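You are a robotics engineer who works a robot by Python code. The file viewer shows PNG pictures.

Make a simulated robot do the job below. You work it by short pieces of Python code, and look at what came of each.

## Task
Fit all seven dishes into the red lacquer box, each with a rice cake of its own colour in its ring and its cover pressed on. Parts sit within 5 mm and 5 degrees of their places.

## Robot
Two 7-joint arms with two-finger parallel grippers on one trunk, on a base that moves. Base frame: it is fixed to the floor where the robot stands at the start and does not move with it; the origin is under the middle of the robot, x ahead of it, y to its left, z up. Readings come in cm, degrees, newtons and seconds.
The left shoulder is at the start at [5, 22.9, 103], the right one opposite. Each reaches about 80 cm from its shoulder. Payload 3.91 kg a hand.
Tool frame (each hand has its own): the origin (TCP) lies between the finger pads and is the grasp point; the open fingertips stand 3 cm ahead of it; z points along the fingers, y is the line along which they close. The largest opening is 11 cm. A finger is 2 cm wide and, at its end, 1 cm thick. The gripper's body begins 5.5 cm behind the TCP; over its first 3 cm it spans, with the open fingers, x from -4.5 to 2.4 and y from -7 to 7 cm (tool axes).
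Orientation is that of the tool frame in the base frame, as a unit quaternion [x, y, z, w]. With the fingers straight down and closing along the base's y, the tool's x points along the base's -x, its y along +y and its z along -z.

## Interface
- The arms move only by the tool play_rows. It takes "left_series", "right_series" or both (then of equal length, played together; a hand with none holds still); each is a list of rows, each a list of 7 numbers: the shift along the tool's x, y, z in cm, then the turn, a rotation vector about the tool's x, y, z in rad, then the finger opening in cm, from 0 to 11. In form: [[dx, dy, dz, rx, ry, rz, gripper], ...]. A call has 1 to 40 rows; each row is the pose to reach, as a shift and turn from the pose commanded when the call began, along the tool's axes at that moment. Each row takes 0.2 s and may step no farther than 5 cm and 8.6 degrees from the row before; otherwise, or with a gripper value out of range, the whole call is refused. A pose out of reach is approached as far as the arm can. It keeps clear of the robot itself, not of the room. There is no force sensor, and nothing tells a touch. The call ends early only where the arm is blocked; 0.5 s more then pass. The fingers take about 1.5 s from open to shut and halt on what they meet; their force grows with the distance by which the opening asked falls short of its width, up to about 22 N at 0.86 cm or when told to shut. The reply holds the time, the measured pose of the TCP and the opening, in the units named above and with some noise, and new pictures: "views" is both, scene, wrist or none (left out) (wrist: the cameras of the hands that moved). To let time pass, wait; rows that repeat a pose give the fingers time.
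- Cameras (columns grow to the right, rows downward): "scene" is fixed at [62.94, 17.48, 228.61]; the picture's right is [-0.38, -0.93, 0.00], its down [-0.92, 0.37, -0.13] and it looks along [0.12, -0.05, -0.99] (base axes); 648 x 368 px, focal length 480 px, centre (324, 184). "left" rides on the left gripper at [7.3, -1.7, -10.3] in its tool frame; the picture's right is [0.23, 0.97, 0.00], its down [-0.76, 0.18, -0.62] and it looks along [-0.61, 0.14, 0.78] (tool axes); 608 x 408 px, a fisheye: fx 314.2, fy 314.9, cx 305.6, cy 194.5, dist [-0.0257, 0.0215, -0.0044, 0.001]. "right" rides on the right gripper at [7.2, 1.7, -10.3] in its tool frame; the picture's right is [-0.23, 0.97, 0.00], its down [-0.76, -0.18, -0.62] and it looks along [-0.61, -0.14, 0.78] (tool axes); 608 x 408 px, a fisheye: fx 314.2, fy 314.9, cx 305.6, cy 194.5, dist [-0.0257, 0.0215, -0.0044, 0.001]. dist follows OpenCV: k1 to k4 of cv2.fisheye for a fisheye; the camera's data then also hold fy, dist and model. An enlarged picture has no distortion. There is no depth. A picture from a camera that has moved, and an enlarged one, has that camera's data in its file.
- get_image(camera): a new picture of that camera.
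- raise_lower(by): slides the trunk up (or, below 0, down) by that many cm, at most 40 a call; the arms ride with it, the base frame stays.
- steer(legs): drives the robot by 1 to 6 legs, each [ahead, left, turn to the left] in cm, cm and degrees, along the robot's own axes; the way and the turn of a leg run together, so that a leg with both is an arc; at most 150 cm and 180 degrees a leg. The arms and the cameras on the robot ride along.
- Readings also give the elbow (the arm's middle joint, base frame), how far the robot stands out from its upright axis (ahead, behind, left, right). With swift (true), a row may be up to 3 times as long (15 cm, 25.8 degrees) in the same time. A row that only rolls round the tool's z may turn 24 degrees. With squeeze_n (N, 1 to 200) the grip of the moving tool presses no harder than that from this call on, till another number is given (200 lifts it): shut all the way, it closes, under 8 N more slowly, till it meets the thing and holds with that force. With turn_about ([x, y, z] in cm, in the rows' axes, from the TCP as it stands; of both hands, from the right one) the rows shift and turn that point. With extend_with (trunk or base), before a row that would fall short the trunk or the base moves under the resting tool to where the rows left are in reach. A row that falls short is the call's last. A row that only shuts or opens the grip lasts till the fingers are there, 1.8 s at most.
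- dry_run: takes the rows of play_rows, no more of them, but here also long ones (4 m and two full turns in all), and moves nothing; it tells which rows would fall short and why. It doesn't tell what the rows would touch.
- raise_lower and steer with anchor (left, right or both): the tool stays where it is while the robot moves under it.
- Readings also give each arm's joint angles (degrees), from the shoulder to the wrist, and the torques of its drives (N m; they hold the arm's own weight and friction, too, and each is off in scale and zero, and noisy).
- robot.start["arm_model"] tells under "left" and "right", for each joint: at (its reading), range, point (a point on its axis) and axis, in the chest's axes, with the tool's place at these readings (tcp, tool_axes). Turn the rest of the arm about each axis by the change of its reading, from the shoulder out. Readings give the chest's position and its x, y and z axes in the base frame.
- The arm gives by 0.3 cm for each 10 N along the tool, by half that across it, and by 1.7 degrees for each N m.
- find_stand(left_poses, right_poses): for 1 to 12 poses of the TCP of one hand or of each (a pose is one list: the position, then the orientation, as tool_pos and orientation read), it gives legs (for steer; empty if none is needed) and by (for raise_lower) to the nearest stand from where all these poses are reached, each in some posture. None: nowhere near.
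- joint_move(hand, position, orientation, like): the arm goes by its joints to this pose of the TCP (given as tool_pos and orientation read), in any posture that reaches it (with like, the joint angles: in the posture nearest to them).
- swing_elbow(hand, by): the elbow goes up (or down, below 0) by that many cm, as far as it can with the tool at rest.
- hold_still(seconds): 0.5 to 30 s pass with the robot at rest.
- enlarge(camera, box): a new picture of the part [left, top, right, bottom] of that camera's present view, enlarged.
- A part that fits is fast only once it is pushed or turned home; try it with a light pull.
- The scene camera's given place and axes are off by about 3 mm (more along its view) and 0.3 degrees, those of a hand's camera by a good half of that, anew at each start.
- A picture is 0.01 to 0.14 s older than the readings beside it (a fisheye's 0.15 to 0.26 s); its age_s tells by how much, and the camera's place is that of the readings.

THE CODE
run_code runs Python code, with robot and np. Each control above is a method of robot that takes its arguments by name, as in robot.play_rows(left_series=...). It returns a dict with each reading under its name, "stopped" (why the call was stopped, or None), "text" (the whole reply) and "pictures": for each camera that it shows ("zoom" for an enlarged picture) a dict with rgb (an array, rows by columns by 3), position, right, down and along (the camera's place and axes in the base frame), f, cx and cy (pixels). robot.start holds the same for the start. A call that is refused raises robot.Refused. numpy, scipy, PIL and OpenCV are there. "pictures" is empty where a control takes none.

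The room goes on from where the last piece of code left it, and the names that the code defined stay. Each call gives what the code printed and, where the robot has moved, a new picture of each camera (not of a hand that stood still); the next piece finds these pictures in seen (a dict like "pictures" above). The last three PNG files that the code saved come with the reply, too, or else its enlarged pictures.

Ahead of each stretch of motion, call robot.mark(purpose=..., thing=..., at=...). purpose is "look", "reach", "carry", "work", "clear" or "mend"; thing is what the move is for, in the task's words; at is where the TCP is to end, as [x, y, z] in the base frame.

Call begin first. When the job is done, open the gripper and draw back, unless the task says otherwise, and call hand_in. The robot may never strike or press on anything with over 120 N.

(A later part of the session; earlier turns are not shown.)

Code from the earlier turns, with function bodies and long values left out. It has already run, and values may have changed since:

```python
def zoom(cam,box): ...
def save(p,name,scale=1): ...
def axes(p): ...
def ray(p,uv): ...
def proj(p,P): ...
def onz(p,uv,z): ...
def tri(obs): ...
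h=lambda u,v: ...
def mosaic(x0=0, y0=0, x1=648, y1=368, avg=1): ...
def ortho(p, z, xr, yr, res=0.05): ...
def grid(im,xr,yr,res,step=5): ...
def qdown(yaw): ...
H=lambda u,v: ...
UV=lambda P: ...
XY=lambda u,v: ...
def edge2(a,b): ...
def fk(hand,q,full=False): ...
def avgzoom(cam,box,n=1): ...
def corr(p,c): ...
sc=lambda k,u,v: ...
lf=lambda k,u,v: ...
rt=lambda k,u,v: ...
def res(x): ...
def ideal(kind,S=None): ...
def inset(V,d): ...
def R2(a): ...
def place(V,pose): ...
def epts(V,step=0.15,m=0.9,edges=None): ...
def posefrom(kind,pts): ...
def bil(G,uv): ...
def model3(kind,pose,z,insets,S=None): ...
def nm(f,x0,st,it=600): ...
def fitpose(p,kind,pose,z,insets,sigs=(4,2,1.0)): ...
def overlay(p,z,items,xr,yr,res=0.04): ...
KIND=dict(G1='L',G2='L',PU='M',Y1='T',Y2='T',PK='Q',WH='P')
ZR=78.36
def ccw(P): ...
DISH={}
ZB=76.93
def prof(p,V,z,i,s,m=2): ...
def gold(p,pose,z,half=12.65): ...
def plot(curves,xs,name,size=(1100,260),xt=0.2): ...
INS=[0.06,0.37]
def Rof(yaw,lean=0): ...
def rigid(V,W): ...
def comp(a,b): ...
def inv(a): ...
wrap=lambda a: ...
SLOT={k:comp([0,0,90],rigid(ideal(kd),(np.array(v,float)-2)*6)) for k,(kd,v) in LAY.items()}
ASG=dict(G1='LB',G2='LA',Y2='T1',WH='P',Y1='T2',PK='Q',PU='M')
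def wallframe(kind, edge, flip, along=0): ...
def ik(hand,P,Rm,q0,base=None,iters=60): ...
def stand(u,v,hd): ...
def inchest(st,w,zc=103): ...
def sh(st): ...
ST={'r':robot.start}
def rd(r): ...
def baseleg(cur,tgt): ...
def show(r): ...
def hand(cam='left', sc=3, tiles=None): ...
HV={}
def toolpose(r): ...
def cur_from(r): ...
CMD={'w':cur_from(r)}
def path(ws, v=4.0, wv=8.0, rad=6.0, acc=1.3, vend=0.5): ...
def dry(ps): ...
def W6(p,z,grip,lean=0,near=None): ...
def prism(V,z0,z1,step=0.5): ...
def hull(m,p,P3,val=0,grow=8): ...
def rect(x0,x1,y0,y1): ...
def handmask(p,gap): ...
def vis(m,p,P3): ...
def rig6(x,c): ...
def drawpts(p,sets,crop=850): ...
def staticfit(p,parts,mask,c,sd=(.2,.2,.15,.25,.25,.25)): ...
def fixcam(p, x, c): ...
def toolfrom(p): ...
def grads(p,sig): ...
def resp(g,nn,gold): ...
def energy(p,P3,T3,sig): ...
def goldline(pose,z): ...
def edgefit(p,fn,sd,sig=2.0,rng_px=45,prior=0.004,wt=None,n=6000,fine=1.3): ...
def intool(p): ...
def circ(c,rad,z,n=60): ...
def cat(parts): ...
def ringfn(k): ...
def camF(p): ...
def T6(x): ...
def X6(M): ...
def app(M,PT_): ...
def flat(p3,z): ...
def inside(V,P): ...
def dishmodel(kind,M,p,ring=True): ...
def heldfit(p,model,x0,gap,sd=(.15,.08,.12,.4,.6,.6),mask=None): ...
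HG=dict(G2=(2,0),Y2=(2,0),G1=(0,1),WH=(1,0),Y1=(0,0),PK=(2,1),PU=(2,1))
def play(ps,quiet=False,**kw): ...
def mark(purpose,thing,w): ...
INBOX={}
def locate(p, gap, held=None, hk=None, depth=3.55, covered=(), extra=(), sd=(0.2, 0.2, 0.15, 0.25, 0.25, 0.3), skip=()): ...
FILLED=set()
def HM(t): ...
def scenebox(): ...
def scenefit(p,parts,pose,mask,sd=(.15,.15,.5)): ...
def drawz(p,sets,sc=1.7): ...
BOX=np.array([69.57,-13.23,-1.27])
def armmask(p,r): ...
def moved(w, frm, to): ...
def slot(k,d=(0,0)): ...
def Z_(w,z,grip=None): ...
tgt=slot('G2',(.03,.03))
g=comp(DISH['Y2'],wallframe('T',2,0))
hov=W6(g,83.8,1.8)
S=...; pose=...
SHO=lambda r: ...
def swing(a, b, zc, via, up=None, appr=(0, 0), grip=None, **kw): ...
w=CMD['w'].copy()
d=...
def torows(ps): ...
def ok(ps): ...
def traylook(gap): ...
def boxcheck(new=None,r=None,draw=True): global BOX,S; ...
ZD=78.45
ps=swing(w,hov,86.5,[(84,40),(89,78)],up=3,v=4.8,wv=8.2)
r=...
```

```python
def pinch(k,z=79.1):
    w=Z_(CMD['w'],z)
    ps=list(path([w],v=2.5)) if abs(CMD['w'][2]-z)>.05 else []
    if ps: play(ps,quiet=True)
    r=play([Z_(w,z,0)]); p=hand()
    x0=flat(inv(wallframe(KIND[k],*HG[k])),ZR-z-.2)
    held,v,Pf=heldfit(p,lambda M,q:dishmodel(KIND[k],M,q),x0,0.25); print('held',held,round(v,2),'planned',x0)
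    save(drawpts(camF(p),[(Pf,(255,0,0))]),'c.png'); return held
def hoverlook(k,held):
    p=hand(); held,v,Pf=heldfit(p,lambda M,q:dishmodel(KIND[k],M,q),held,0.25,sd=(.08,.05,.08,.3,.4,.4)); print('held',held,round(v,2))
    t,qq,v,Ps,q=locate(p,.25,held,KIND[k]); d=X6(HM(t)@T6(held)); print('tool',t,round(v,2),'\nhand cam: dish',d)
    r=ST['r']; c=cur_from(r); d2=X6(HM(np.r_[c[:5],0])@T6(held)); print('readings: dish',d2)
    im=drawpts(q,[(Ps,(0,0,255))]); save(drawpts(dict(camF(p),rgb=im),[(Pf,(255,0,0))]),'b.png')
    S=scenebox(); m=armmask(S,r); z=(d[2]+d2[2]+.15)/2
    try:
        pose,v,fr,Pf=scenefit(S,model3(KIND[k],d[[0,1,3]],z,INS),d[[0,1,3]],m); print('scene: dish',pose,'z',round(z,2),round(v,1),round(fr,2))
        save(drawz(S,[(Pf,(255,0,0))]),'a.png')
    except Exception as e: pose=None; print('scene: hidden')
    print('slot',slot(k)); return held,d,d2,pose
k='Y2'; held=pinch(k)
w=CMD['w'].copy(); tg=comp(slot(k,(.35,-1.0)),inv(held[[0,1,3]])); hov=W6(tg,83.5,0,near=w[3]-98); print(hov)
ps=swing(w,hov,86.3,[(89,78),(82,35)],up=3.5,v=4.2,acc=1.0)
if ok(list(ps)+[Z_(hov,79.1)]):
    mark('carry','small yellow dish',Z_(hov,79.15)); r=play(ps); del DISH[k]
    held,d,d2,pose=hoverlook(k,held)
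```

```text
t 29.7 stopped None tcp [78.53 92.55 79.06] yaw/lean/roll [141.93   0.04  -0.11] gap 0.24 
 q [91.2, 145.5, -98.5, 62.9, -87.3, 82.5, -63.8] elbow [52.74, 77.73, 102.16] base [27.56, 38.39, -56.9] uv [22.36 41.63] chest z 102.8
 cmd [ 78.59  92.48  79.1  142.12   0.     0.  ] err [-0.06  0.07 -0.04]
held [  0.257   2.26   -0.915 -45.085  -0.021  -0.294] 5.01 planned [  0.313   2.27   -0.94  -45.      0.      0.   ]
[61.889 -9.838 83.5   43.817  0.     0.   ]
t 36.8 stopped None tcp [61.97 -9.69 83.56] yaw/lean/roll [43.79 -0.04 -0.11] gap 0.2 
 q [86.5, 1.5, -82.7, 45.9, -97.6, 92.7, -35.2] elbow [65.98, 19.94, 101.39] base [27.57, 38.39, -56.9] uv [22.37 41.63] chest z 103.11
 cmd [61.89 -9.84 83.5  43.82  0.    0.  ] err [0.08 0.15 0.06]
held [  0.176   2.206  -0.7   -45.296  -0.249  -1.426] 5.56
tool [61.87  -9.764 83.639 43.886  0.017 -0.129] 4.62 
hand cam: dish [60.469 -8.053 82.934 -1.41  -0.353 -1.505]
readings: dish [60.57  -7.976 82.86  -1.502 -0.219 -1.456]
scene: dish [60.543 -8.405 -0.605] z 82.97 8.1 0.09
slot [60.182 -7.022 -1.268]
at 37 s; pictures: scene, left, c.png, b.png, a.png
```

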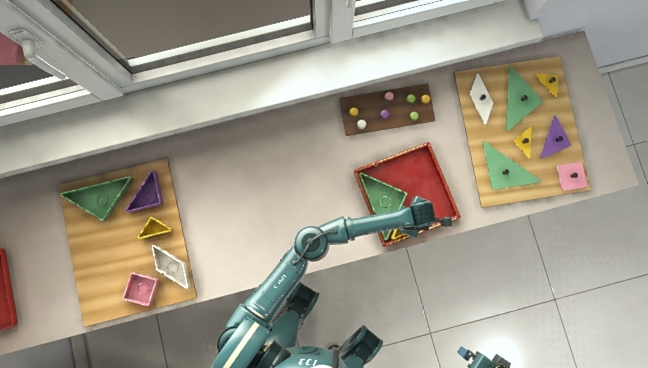

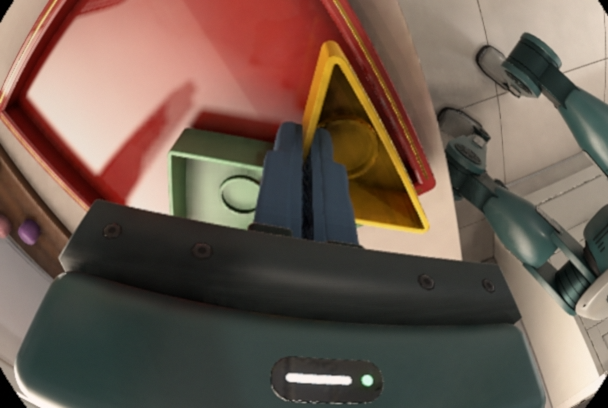

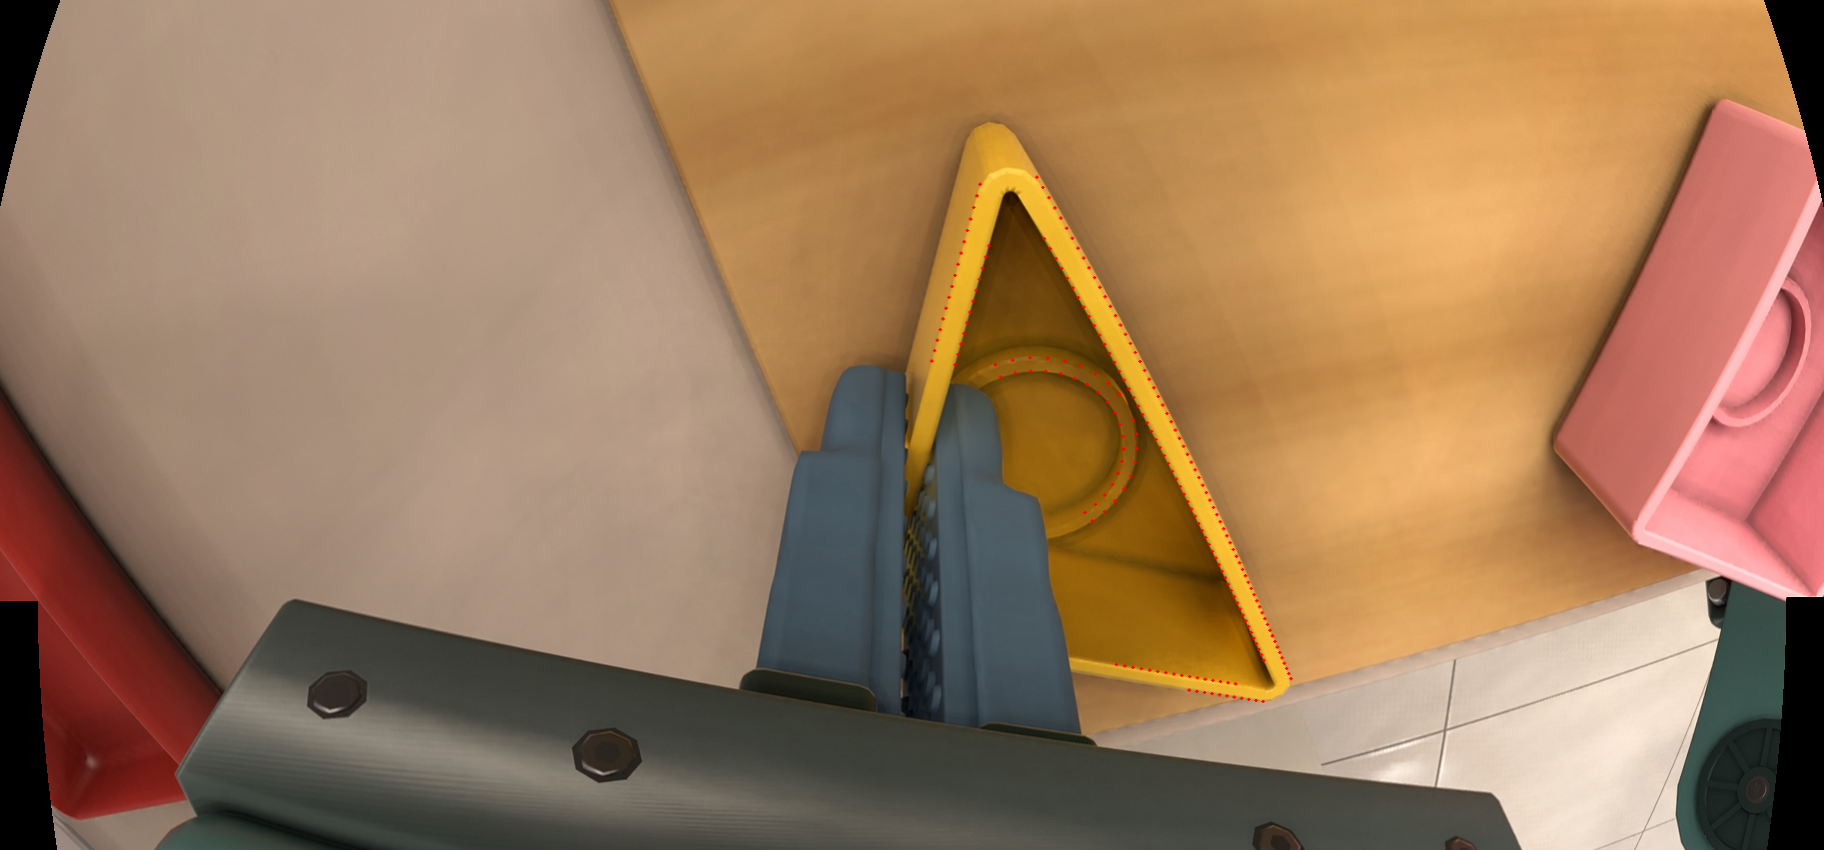

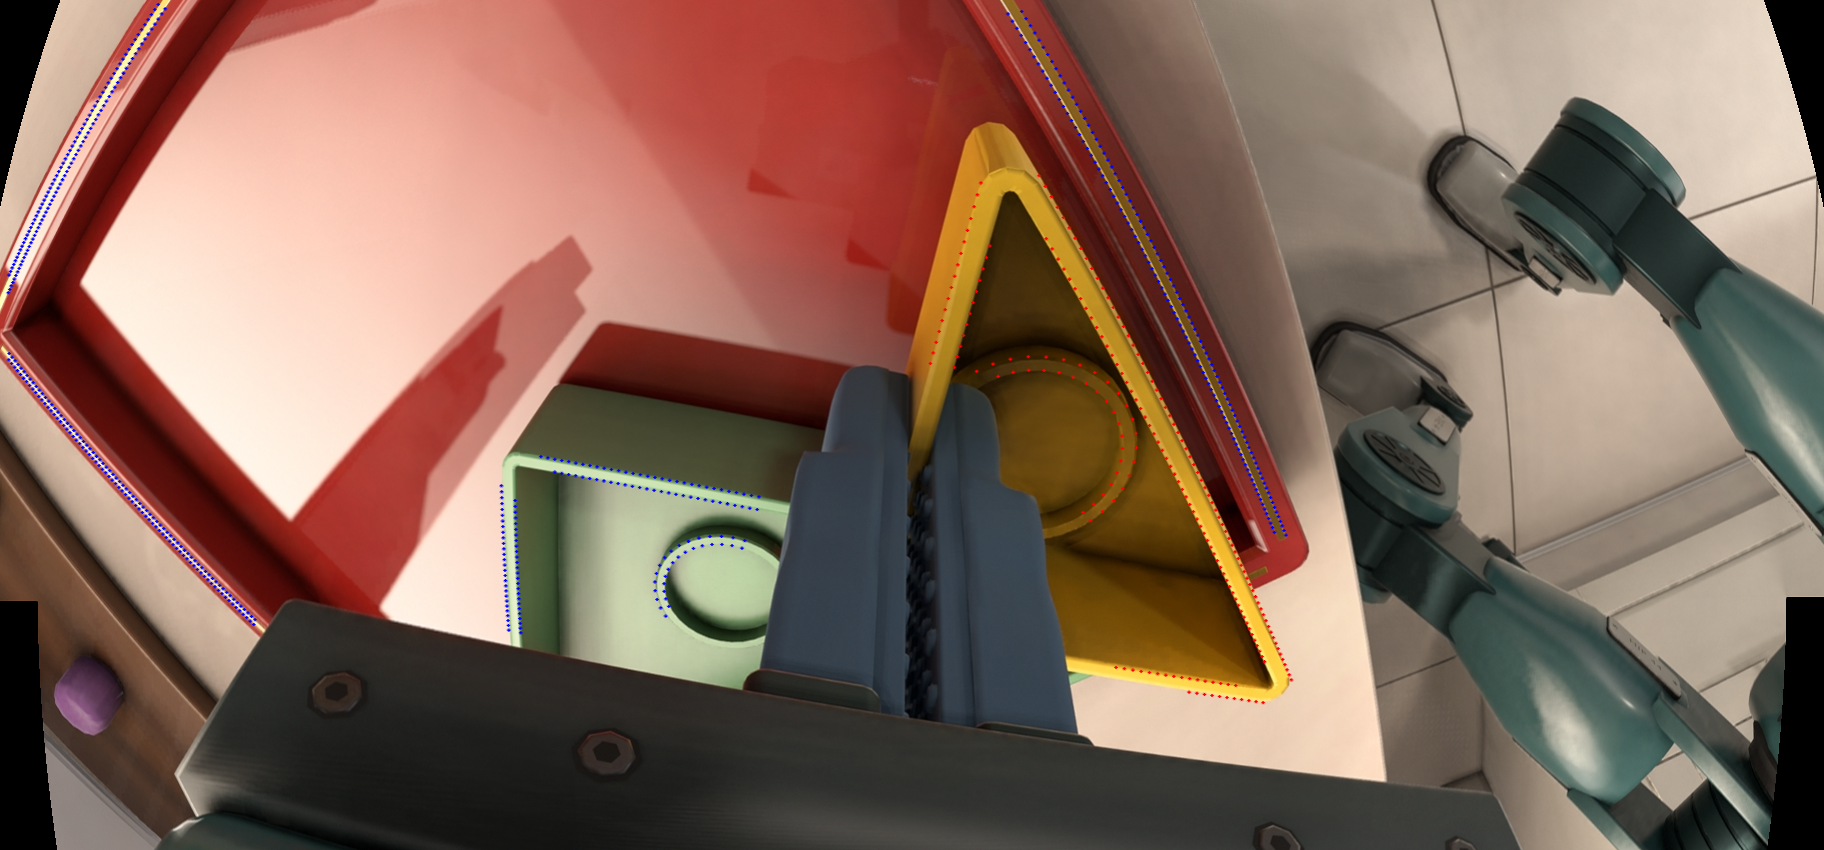

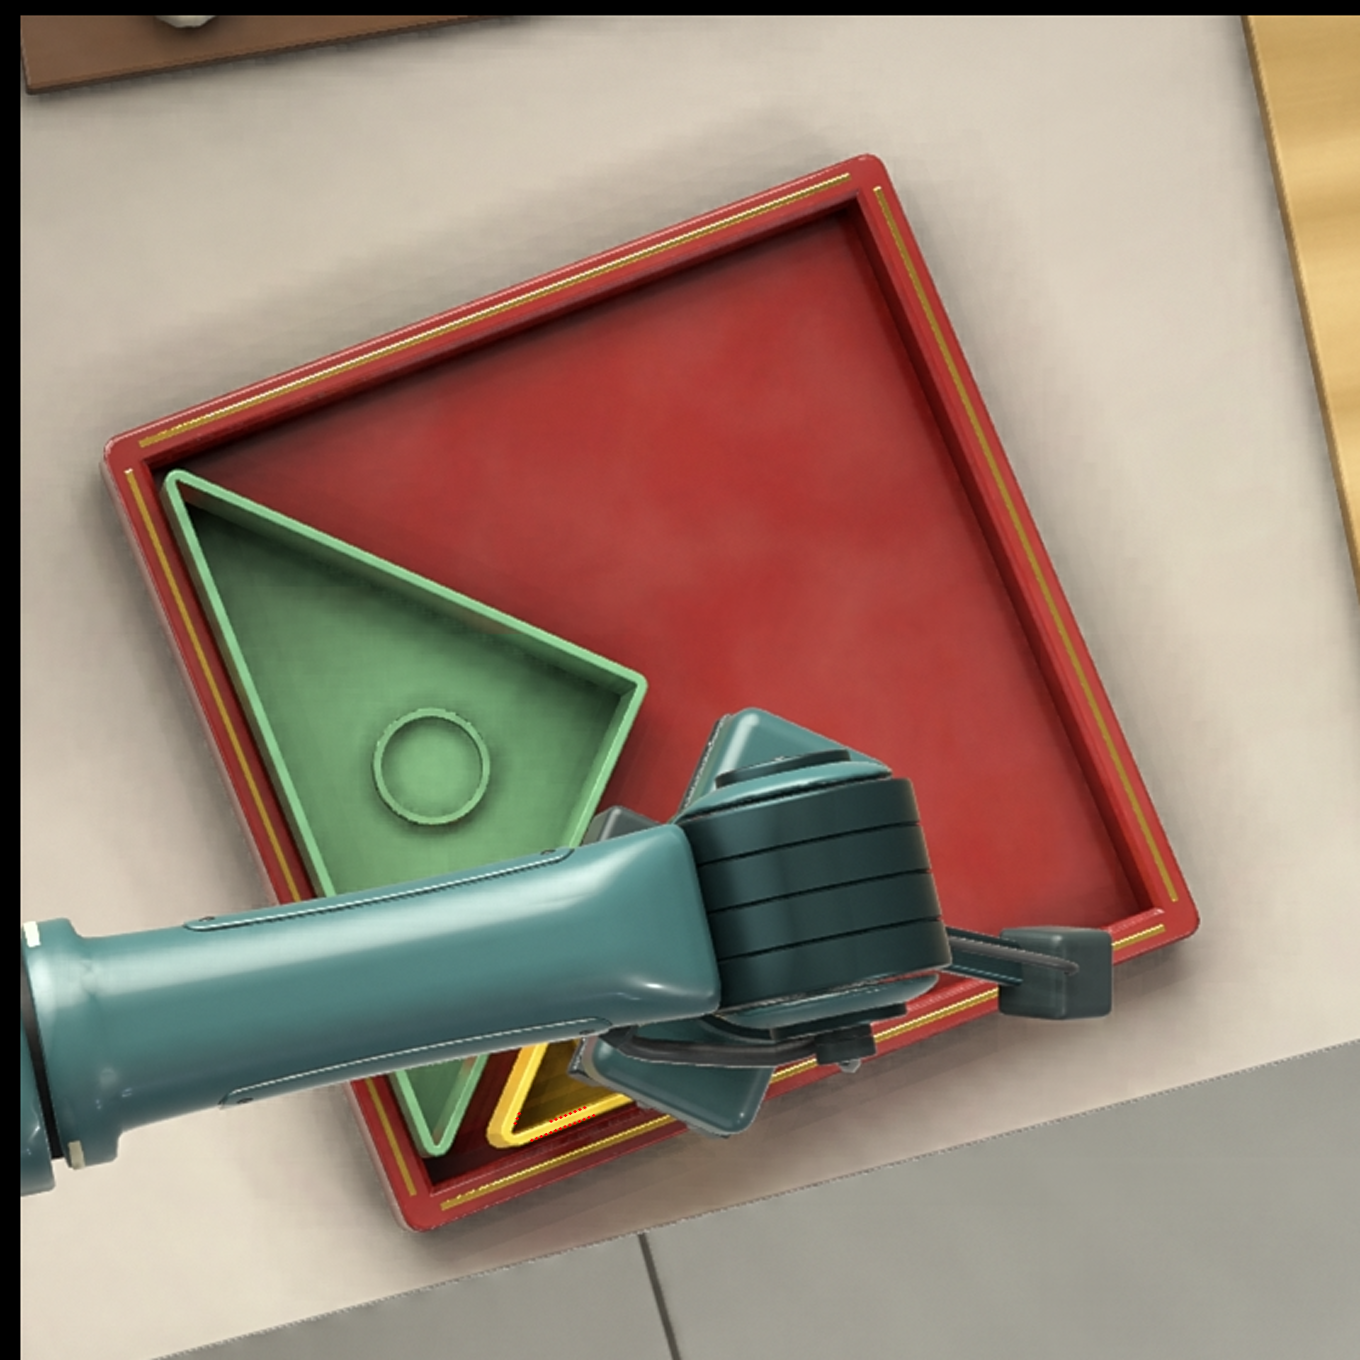

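```python
held=np.array([0.257,2.26,-0.915,-45.085,0,0])
p=hand(); q=corr(p,'left'); m=handmask(p,.25); Pp=prism(inset(ideal('T'),0),-3.55,0.05); hull(m,camF(p),app(T6(held),(Pp,Pp))[0])
G=goldline(BOX,ZB); m2=m.copy(); hull(m2,q,prism(place(ideal('L'),INBOX['G2']),75,ZD)); o=vis(m2,q,G[0]); G=(G[0][o],G[1][o])
M=T6(flat(INBOX['G2'],ZD)); D=app(M,dishmodel('L',M,q)); o=vis(m,q,D[0]); D=(D[0][o],D[1][o]); c=np.r_[CMD['w'][:2],ZB]
def fn(x):
    dz=x[6]; sh_=(S['position']-np.r_[INBOX['G2'][:2],ZD]); sh_=sh_/sh_[2]*dz
    return rig6(x[:6],c)(*cat([G,(D[0]+sh_,D[1])]))
x,v,bg=edgefit(q,fn,[.2,.2,.15,.25,.25,.3,.2]); print(x,v,'ZD',ZD+x[6]); t=toolfrom(fixcam(q,x[:6],c)); print(t)
d=X6(HM(t)@T6(held)); print(d)
save(drawpts(q,[(fn(x)[0],(0,0,255))]),'a.png')
```

```text
[-0.028  0.051 -0.083 -0.058 -0.06  -0.101  0.014] 4.7145679889800265 ZD 78.46443905816257
[61.874 -9.763 83.649 43.886  0.006 -0.106]
[60.494 -7.957 82.73  -1.199 -0.08  -0.07 ]
at 37 s; pictures: a.png
```

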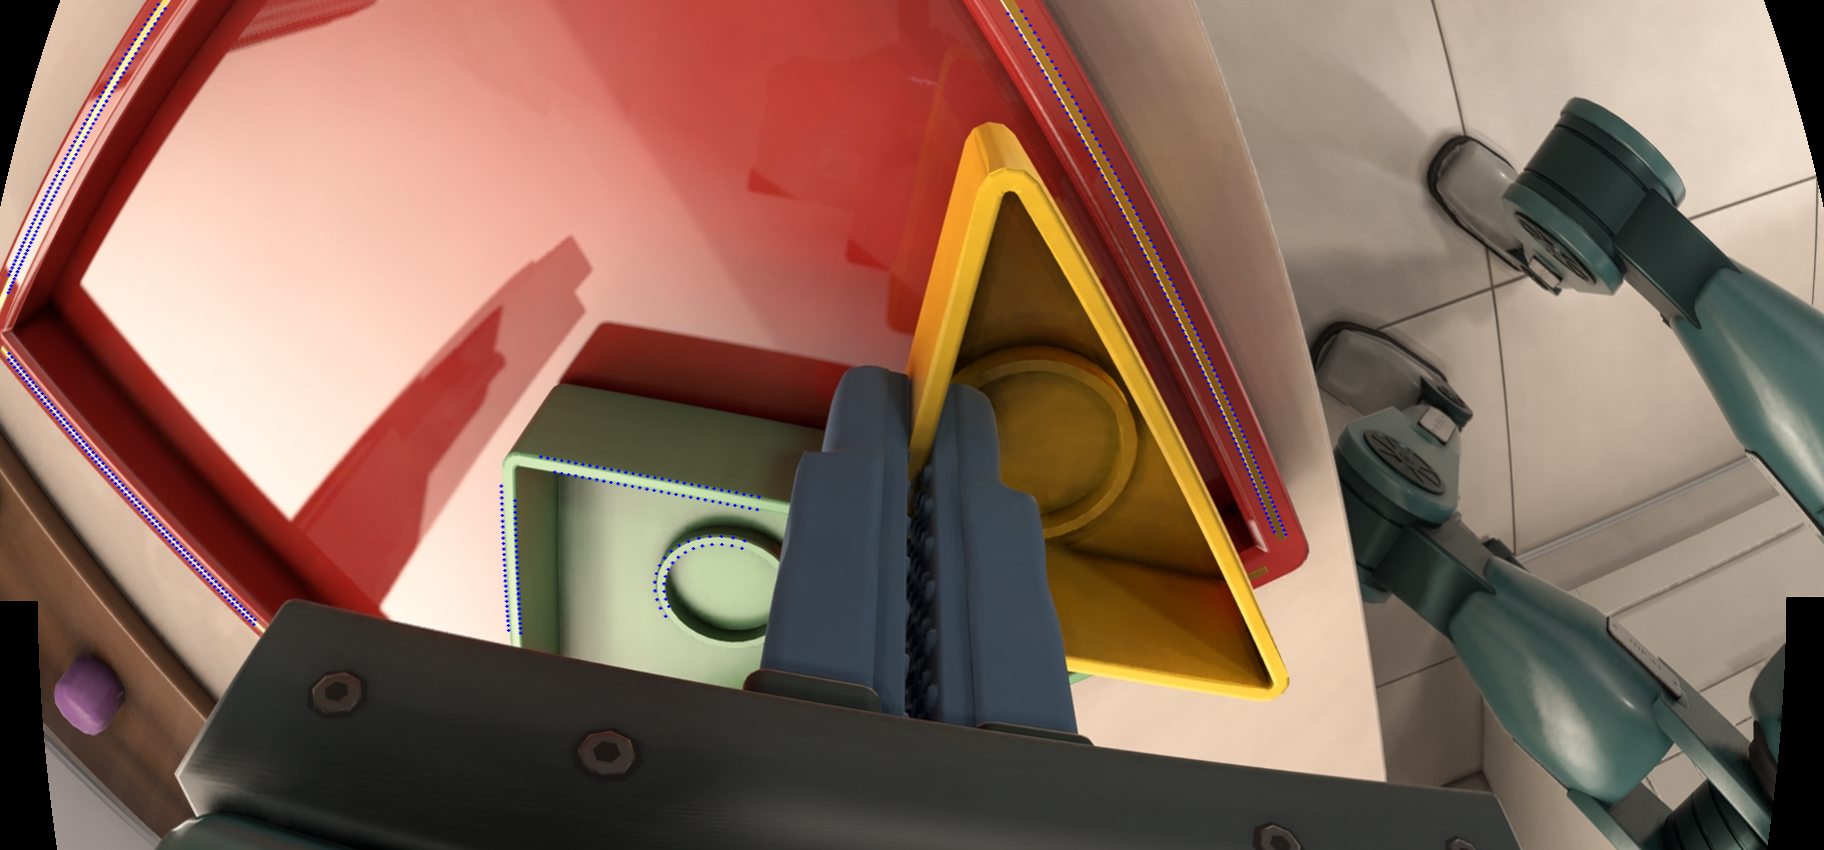

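```python
def setin(k,d,off,fin,zc=None):
    # d: measured pose of the held dish (x,y,z,yaw); down at offset off, then sideways to offset fin
    w=CMD['w']; fr=d[[0,1,3]]; zf=w[2]-(d[2]-ZD)-.03
    w1=moved(w,fr,slot(k,off)); w2=moved(w,fr,slot(k,fin))
    ps=path([Z_(w1,w[2]-.7),Z_(w1,zf+.7),Z_(w2,zf+.2),Z_(w2,zf)],v=1.2,acc=.6,vend=.12,rad=.25)
    r=play(ps); return w2
def letgo(k,name,gap=1.4):
    w=CMD['w']; mark('clear',name,Z_(w,w[2]+5)); play([Z_(w,w[2],gap)],quiet=True)
setin('Y2',d,(.3,-.8),(-.02,.13))
letgo('Y2','small yellow dish')
k='G1'; g=comp(DISH[k],wallframe('L',*HG[k])); w=CMD['w'].copy(); hov=W6(g,79.1,1.8,near=w[3]+90); print(hov)
ps=swing(w,hov,86,[(84,30)],up=3,v=4.8,wv=8.2); print(len(ps)); print(ps[-9:].round(1)); print(ok(ps))
```

```text
t 38.4 stopped None tcp [61.64 -8.72 79.5 ] yaw/lean/roll [43.79 -0.15 -0.06] gap 0.2 
 q [82.4, 3.9, -84.4, 50.8, -99.1, 89.0, -32.7] elbow [66.73, 21.15, 99.21] base [27.57, 38.39, -56.9] uv [22.37 41.63] chest z 103.12
 cmd [61.56 -8.77 79.19 43.75  0.    0.  ] err [0.08 0.05 0.31]
[101.059  74.542  79.1   127.049   0.      1.8  ]
26
[[ 93.   53.6  86.  106.9   0.    1.8]
 [ 94.7  58.   86.  111.1   0.    1.8]
 [ 96.4  62.3  86.  115.2   0.    1.8]
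 [ 98.   66.6  85.9 119.4   0.    1.8]
 [ 99.6  70.7  85.1 123.4   0.    1.8]
 [100.6  73.4  83.3 126.    0.    1.8]
 [101.   74.4  81.1 126.9   0.    1.8]
 [101.1  74.5  79.6 127.    0.    1.8]
 [101.1  74.5  79.1 127.    0.    1.8]]
True
at 39 s; pictures: scene, left
```

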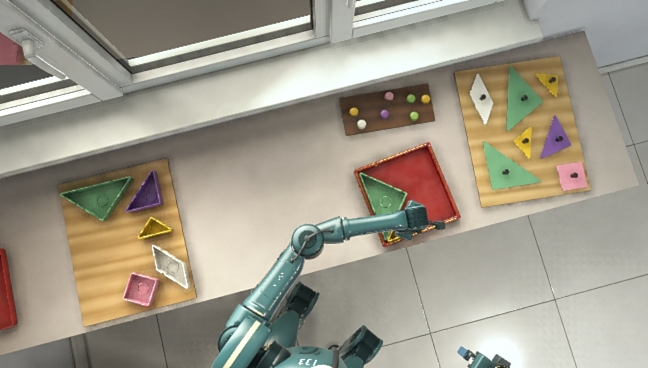

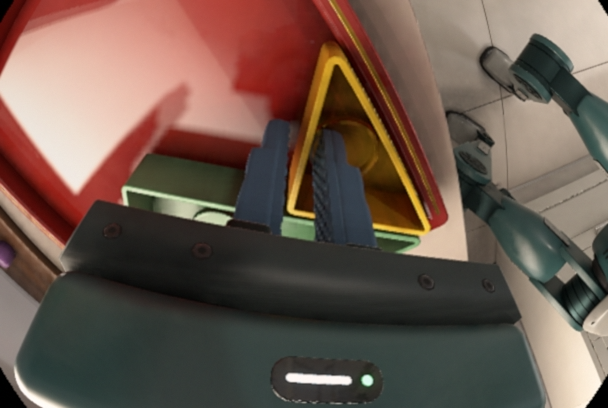

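```python
def swing(a,b,zc,via,up=0,down=0,grip=None,**kw):
    pts=[a[:2]]+[np.array(v,float) for v in via]+[b[:2]]; s=np.r_[0,np.cumsum(np.linalg.norm(np.diff(pts,axis=0),axis=1))]; s/=s[-1]
    ws=[]
    for P,t in zip(pts,s):
        o=a+(b-a)*t; o[:2]=P; o[2]=zc; o[5]=(a[5] if t==0 else b[5]) if grip is None else grip; ws.append(o)
    ws.append(b); rad=[zc-a[2]-up]+[25]*len(via)+[max(zc-b[2]-down,.5)]
    return path(ws,rad=rad,**kw)
ps=swing(w,hov,87,[(84,30)],up=3,down=3.8,v=4.8,wv=8.2,acc=1.1); print(ps[-8:].round(1))
if ok(ps):
    mark('reach','large green dish',hov); r=play(ps)
    boxcheck(('Y2',slot('Y2',(-.02,.13)))); print(traylook(1.8),'want',g)
```

```text
[[ 96.   61.4  87.  114.3   0.    1.8]
 [ 97.7  65.7  87.  118.6   0.    1.8]
 [ 99.4  70.1  87.  122.8   0.    1.8]
 [100.7  73.6  86.  126.1   0.    1.8]
 [101.1  74.5  83.2 127.    0.    1.8]
 [101.1  74.5  80.9 127.    0.    1.8]
 [101.1  74.5  79.6 127.    0.    1.8]
 [101.1  74.5  79.1 127.    0.    1.8]]
t 44.8 stopped None tcp [101.02  74.57  79.18] yaw/lean/roll [127.18   0.1    0.05] gap 1.71 
 q [85.2, 104.7, -102.4, 40.7, -76.2, 80.1, -61.2] elbow [72.23, 68.27, 103.03] base [27.56, 38.39, -56.9] uv [22.36 41.63] chest z 102.79
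 cmd [101.06  74.54  79.1  127.05   0.     1.8 ] err [-0.04  0.03  0.08]
box [ 69.572 -13.23   -1.301] 4.7 1.0
G2 [ 69.816  -6.142 268.517] off slot [ 0.08  0.06 -0.18] 6.3 1.0
Y2 [60.177 -6.937 -1.104] off slot [-0.02  0.08  0.2 ] 7.1 1.0
(array([101.107,  74.567,  79.251, 127.28 ,   0.095,   0.206]), np.float64(4.72675054295146)) want [101.059  74.542 487.049]
at 45 s; pictures: scene, left, a.png, b.png
```

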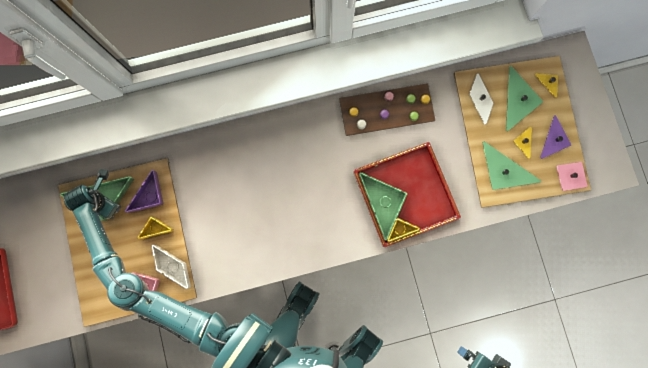

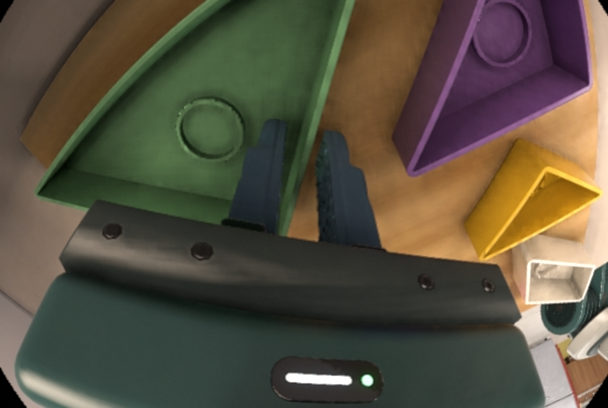

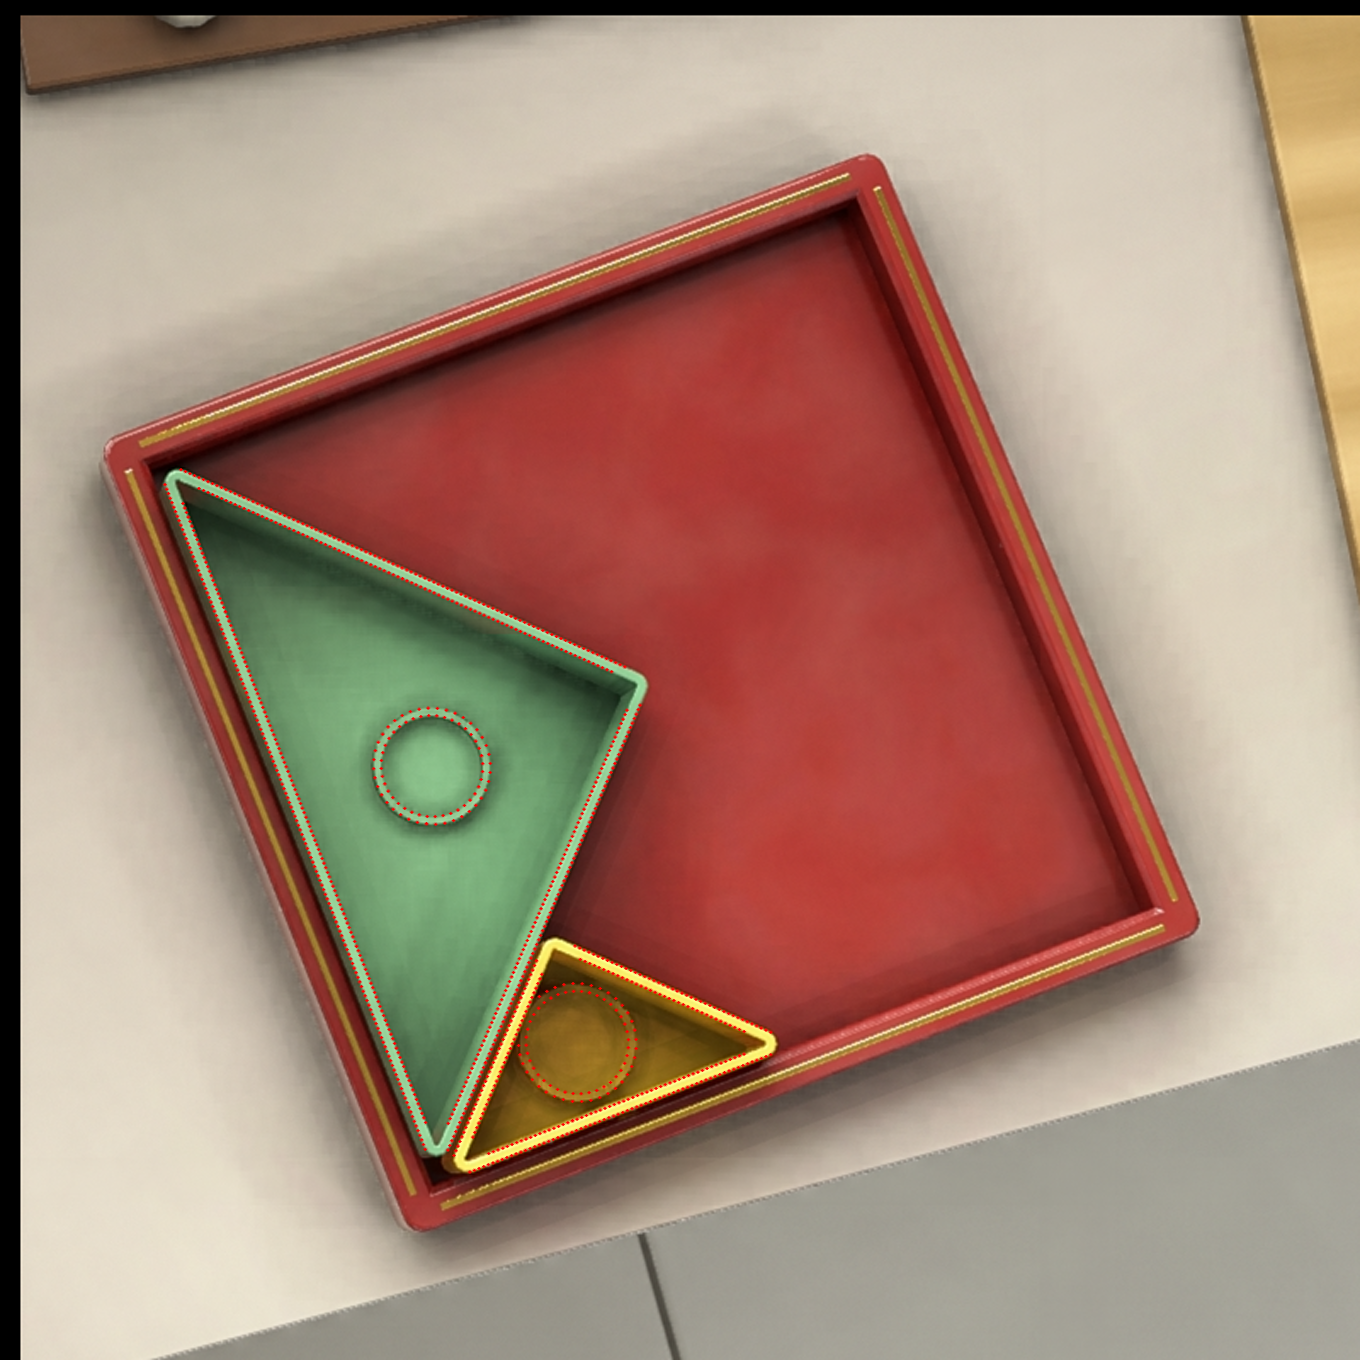

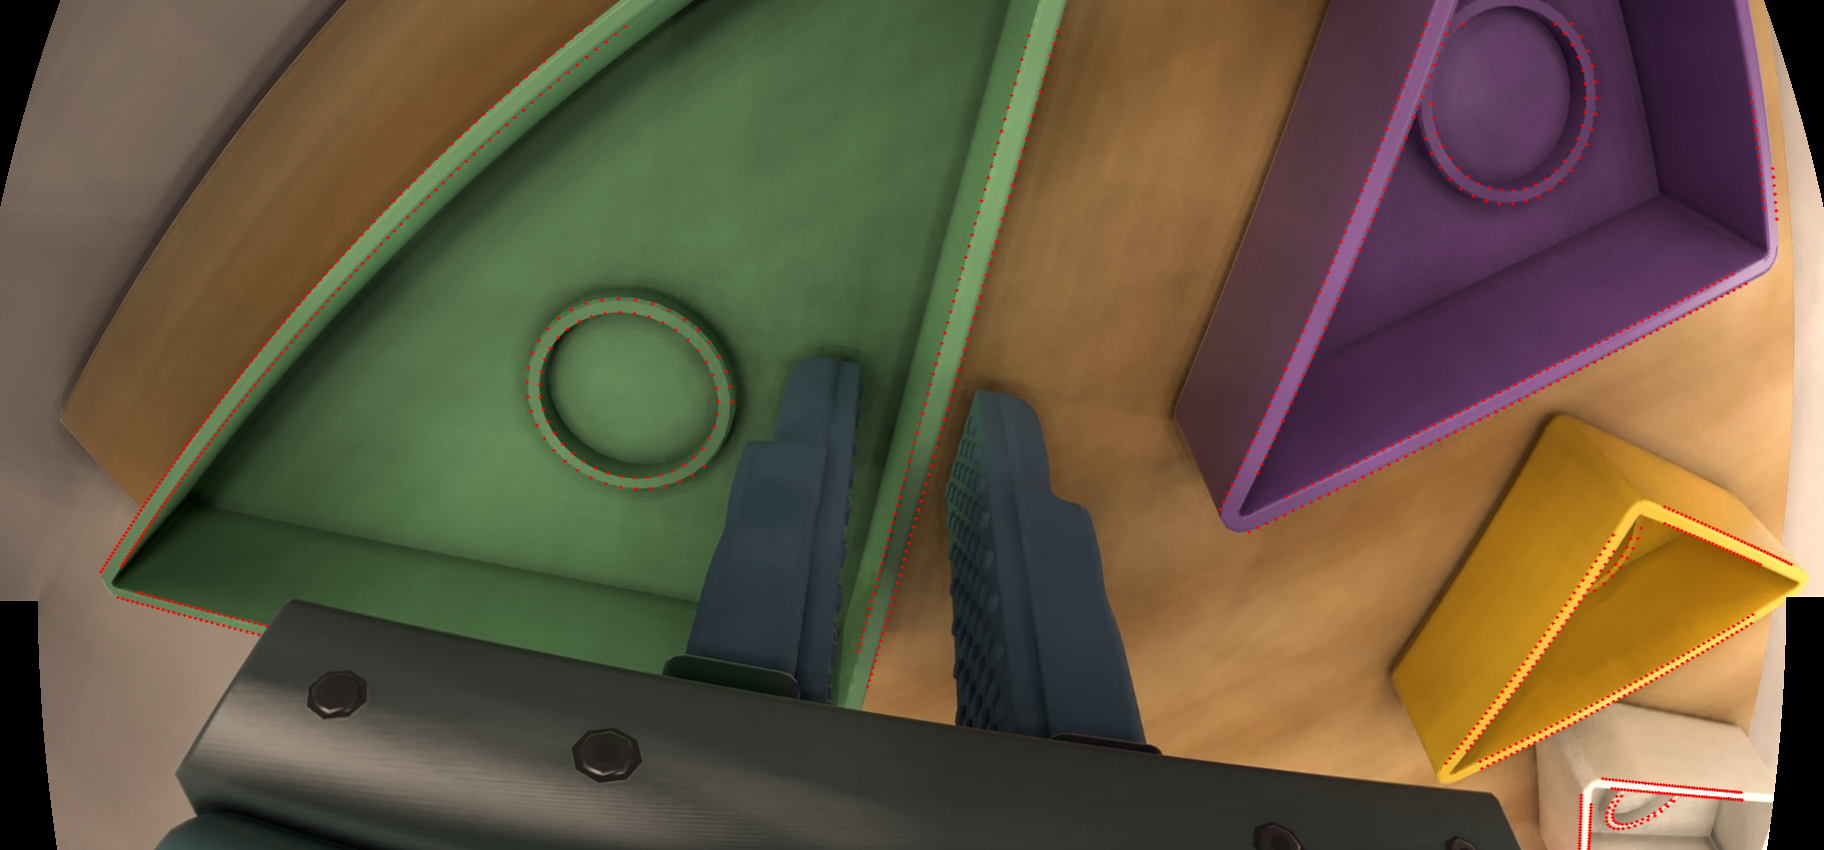

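```python
def pinch(k,z=79.1,zt=None):
    w=Z_(CMD['w'],z)
    if abs(CMD['w'][2]-z)>.05: play(path([w],v=2.5),quiet=True)
    r=play([Z_(w,z,0)]); p=hand(); HV['grip']=p
    x0=flat(inv(wallframe(KIND[k],*HG[k])),ZR-(zt or z+.17))
    held,v,Pf=heldfit(p,lambda M,q:dishmodel(KIND[k],M,q),x0,0.25,sd=(.15,.05,.02,.3,.1,.1)); print('held',held,round(v,2),'planned',x0)
    save(drawpts(camF(p),[(Pf,(255,0,0))]),'c.png'); return held
def drive(tgt):
    r0=ST['r']; b0=np.array(r0['robot x, y, heading']); leg=baseleg(b0,tgt); r=rd(robot.steer(legs=[leg])); b1=np.array(r['robot x, y, heading'])
    print('leg',np.round(leg,1),{k:v for k,v in r.items() if k not in robot.start}); show(r)
    w=CMD['w']; n=comp(comp(b1,inv(b0)),w[[0,1,3]]); c=cur_from(r); print(' predicted',n,'read',c[[0,1,3]])
    w[:2]=.3*n[:2]+.7*c[:2]; w[3]=n[2]+.5*wrap(c[3]-n[2])
    if r['stopped']: raise RuntimeError(r['stopped'])
    return r
def hoverlook(k,held):
    p=hand(); h2,v,Pf=heldfit(p,lambda M,q:dishmodel(KIND[k],M,q),held,0.25,sd=(.08,.05,.02,.3,.1,.1)); print('held now',h2,round(v,2)); held=(held+h2)/2
    t,qq,v,Ps,q=locate(p,.25,held,KIND[k]); d=X6(HM(t)@T6(held)); print('tool',t,round(v,2),'\nhand cam: dish',d)
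    r=ST['r']; c=cur_from(r); d2=X6(HM(np.r_[c[:5],0])@T6(held)); print('readings: dish',d2)
    im=drawpts(q,[(Ps,(0,0,255))]); save(drawpts(dict(camF(p),rgb=im),[(Pf,(255,0,0))]),'b.png')
    S=scenebox(); m=armmask(S,r); z=(d[2]+d2[2]+.15)/2
    try:
        pose,v,fr,Pf=scenefit(S,model3(KIND[k],d[[0,1,3]],z,INS),d[[0,1,3]],m); print('scene: dish',pose,'z',round(z,2),round(v,1),round(fr,2))
        save(drawz(S,[(Pf,(255,0,0))]),'a.png')
    except Exception as e: pose=None; print('scene: hidden')
    print('slot',slot(k)); return held,d,d2,pose
k='G1'; held=pinch(k,zt=79.25)
tg=comp(slot(k,(-.3,-.5)),inv(held[[0,1,3]]))
mark('carry','large green dish',[tg[0],tg[1],79.2])
play(path([Z_(CMD['w'],86)],v=3,acc=1.0),quiet=True); del DISH[k]
r=drive(stand(22.2,27.8,-49.5))
w=CMD['w'].copy(); hov=W6(tg,83.6,0,near=w[3]); print(hov)
ps=path([(w+hov)/2*[1,1,0,1,1,1]+[2,0,86.3,0,0,0],Z_(hov,86)+[1,5,0,0,0,0],hov],rad=[25,4],v=4.2,acc=1.0)
if ok(list(ps)+[Z_(hov,79.1)]):
    r=play(ps); held,d,d2,pose=hoverlook(k,held)
```

```text
t 45.3 stopped None tcp [101.12  74.67  79.15] yaw/lean/roll [127.18   0.1    0.05] gap 0.25 
 q [85.3, 104.5, -102.5, 40.4, -76.1, 80.1, -61.3] elbow [72.18, 68.44, 103.1] base [27.57, 38.39, -56.9] uv [22.37 41.63] chest z 102.79
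 cmd [101.06  74.54  79.1  127.05   0.     0.  ] err [0.06 0.13 0.05]
held [ 0.67  -4.737 -0.85  44.758  0.111 -0.197] 4.21 planned [   0.657   -4.756   -0.89  -315.       0.       0.   ]
leg [10.4 -9.1 -0. ] {}
t 48.7 stopped None tcp [98.88 61.1  86.02] yaw/lean/roll [127.18  -0.15   0.05] gap 0.25 
 q [77.9, 106.8, -81.6, 42.5, -85.0, 90.4, -60.0] elbow [69.09, 55.46, 104.38] base [25.71, 24.68, -57.2] uv [22.3 27.8] chest z 102.75
 predicted [ 99.387  60.447 126.749] read [ 98.88   61.1   127.177]
[ 73.342 -17.652  83.6   133.942   0.      0.   ]
t 53.9 stopped None tcp [ 73.39 -17.48  83.81] yaw/lean/roll [133.99  -0.35   0.23] gap 0.25 
 q [84.5, 18.4, -77.1, 51.1, -101.1, 95.0, 42.5] elbow [70.71, 12.49, 100.54] base [25.71, 24.63, -57.2] uv [22.31 27.75] chest z 102.79
 cmd [ 73.34 -17.65  83.6  133.94   0.     0.  ] err [0.05 0.17 0.21]
held now [ 0.657 -4.759 -0.871 44.915 -0.024 -0.064] 5.3
tool [ 73.43  -17.38   83.969 133.941  -0.269   0.341] 5.87 
hand cam: dish [ 76.387 -13.614  83.077 178.776  -0.006   0.301]
readings: dish [ 76.349 -13.709  82.945 178.832   0.288   0.113]
scene: dish [ 76.356 -13.783 178.939] z 83.09 6.9 0.44
slot [ 76.599 -13.39  178.699]
at 54 s; pictures: scene, right, left, c.png, b.png, a.png
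```

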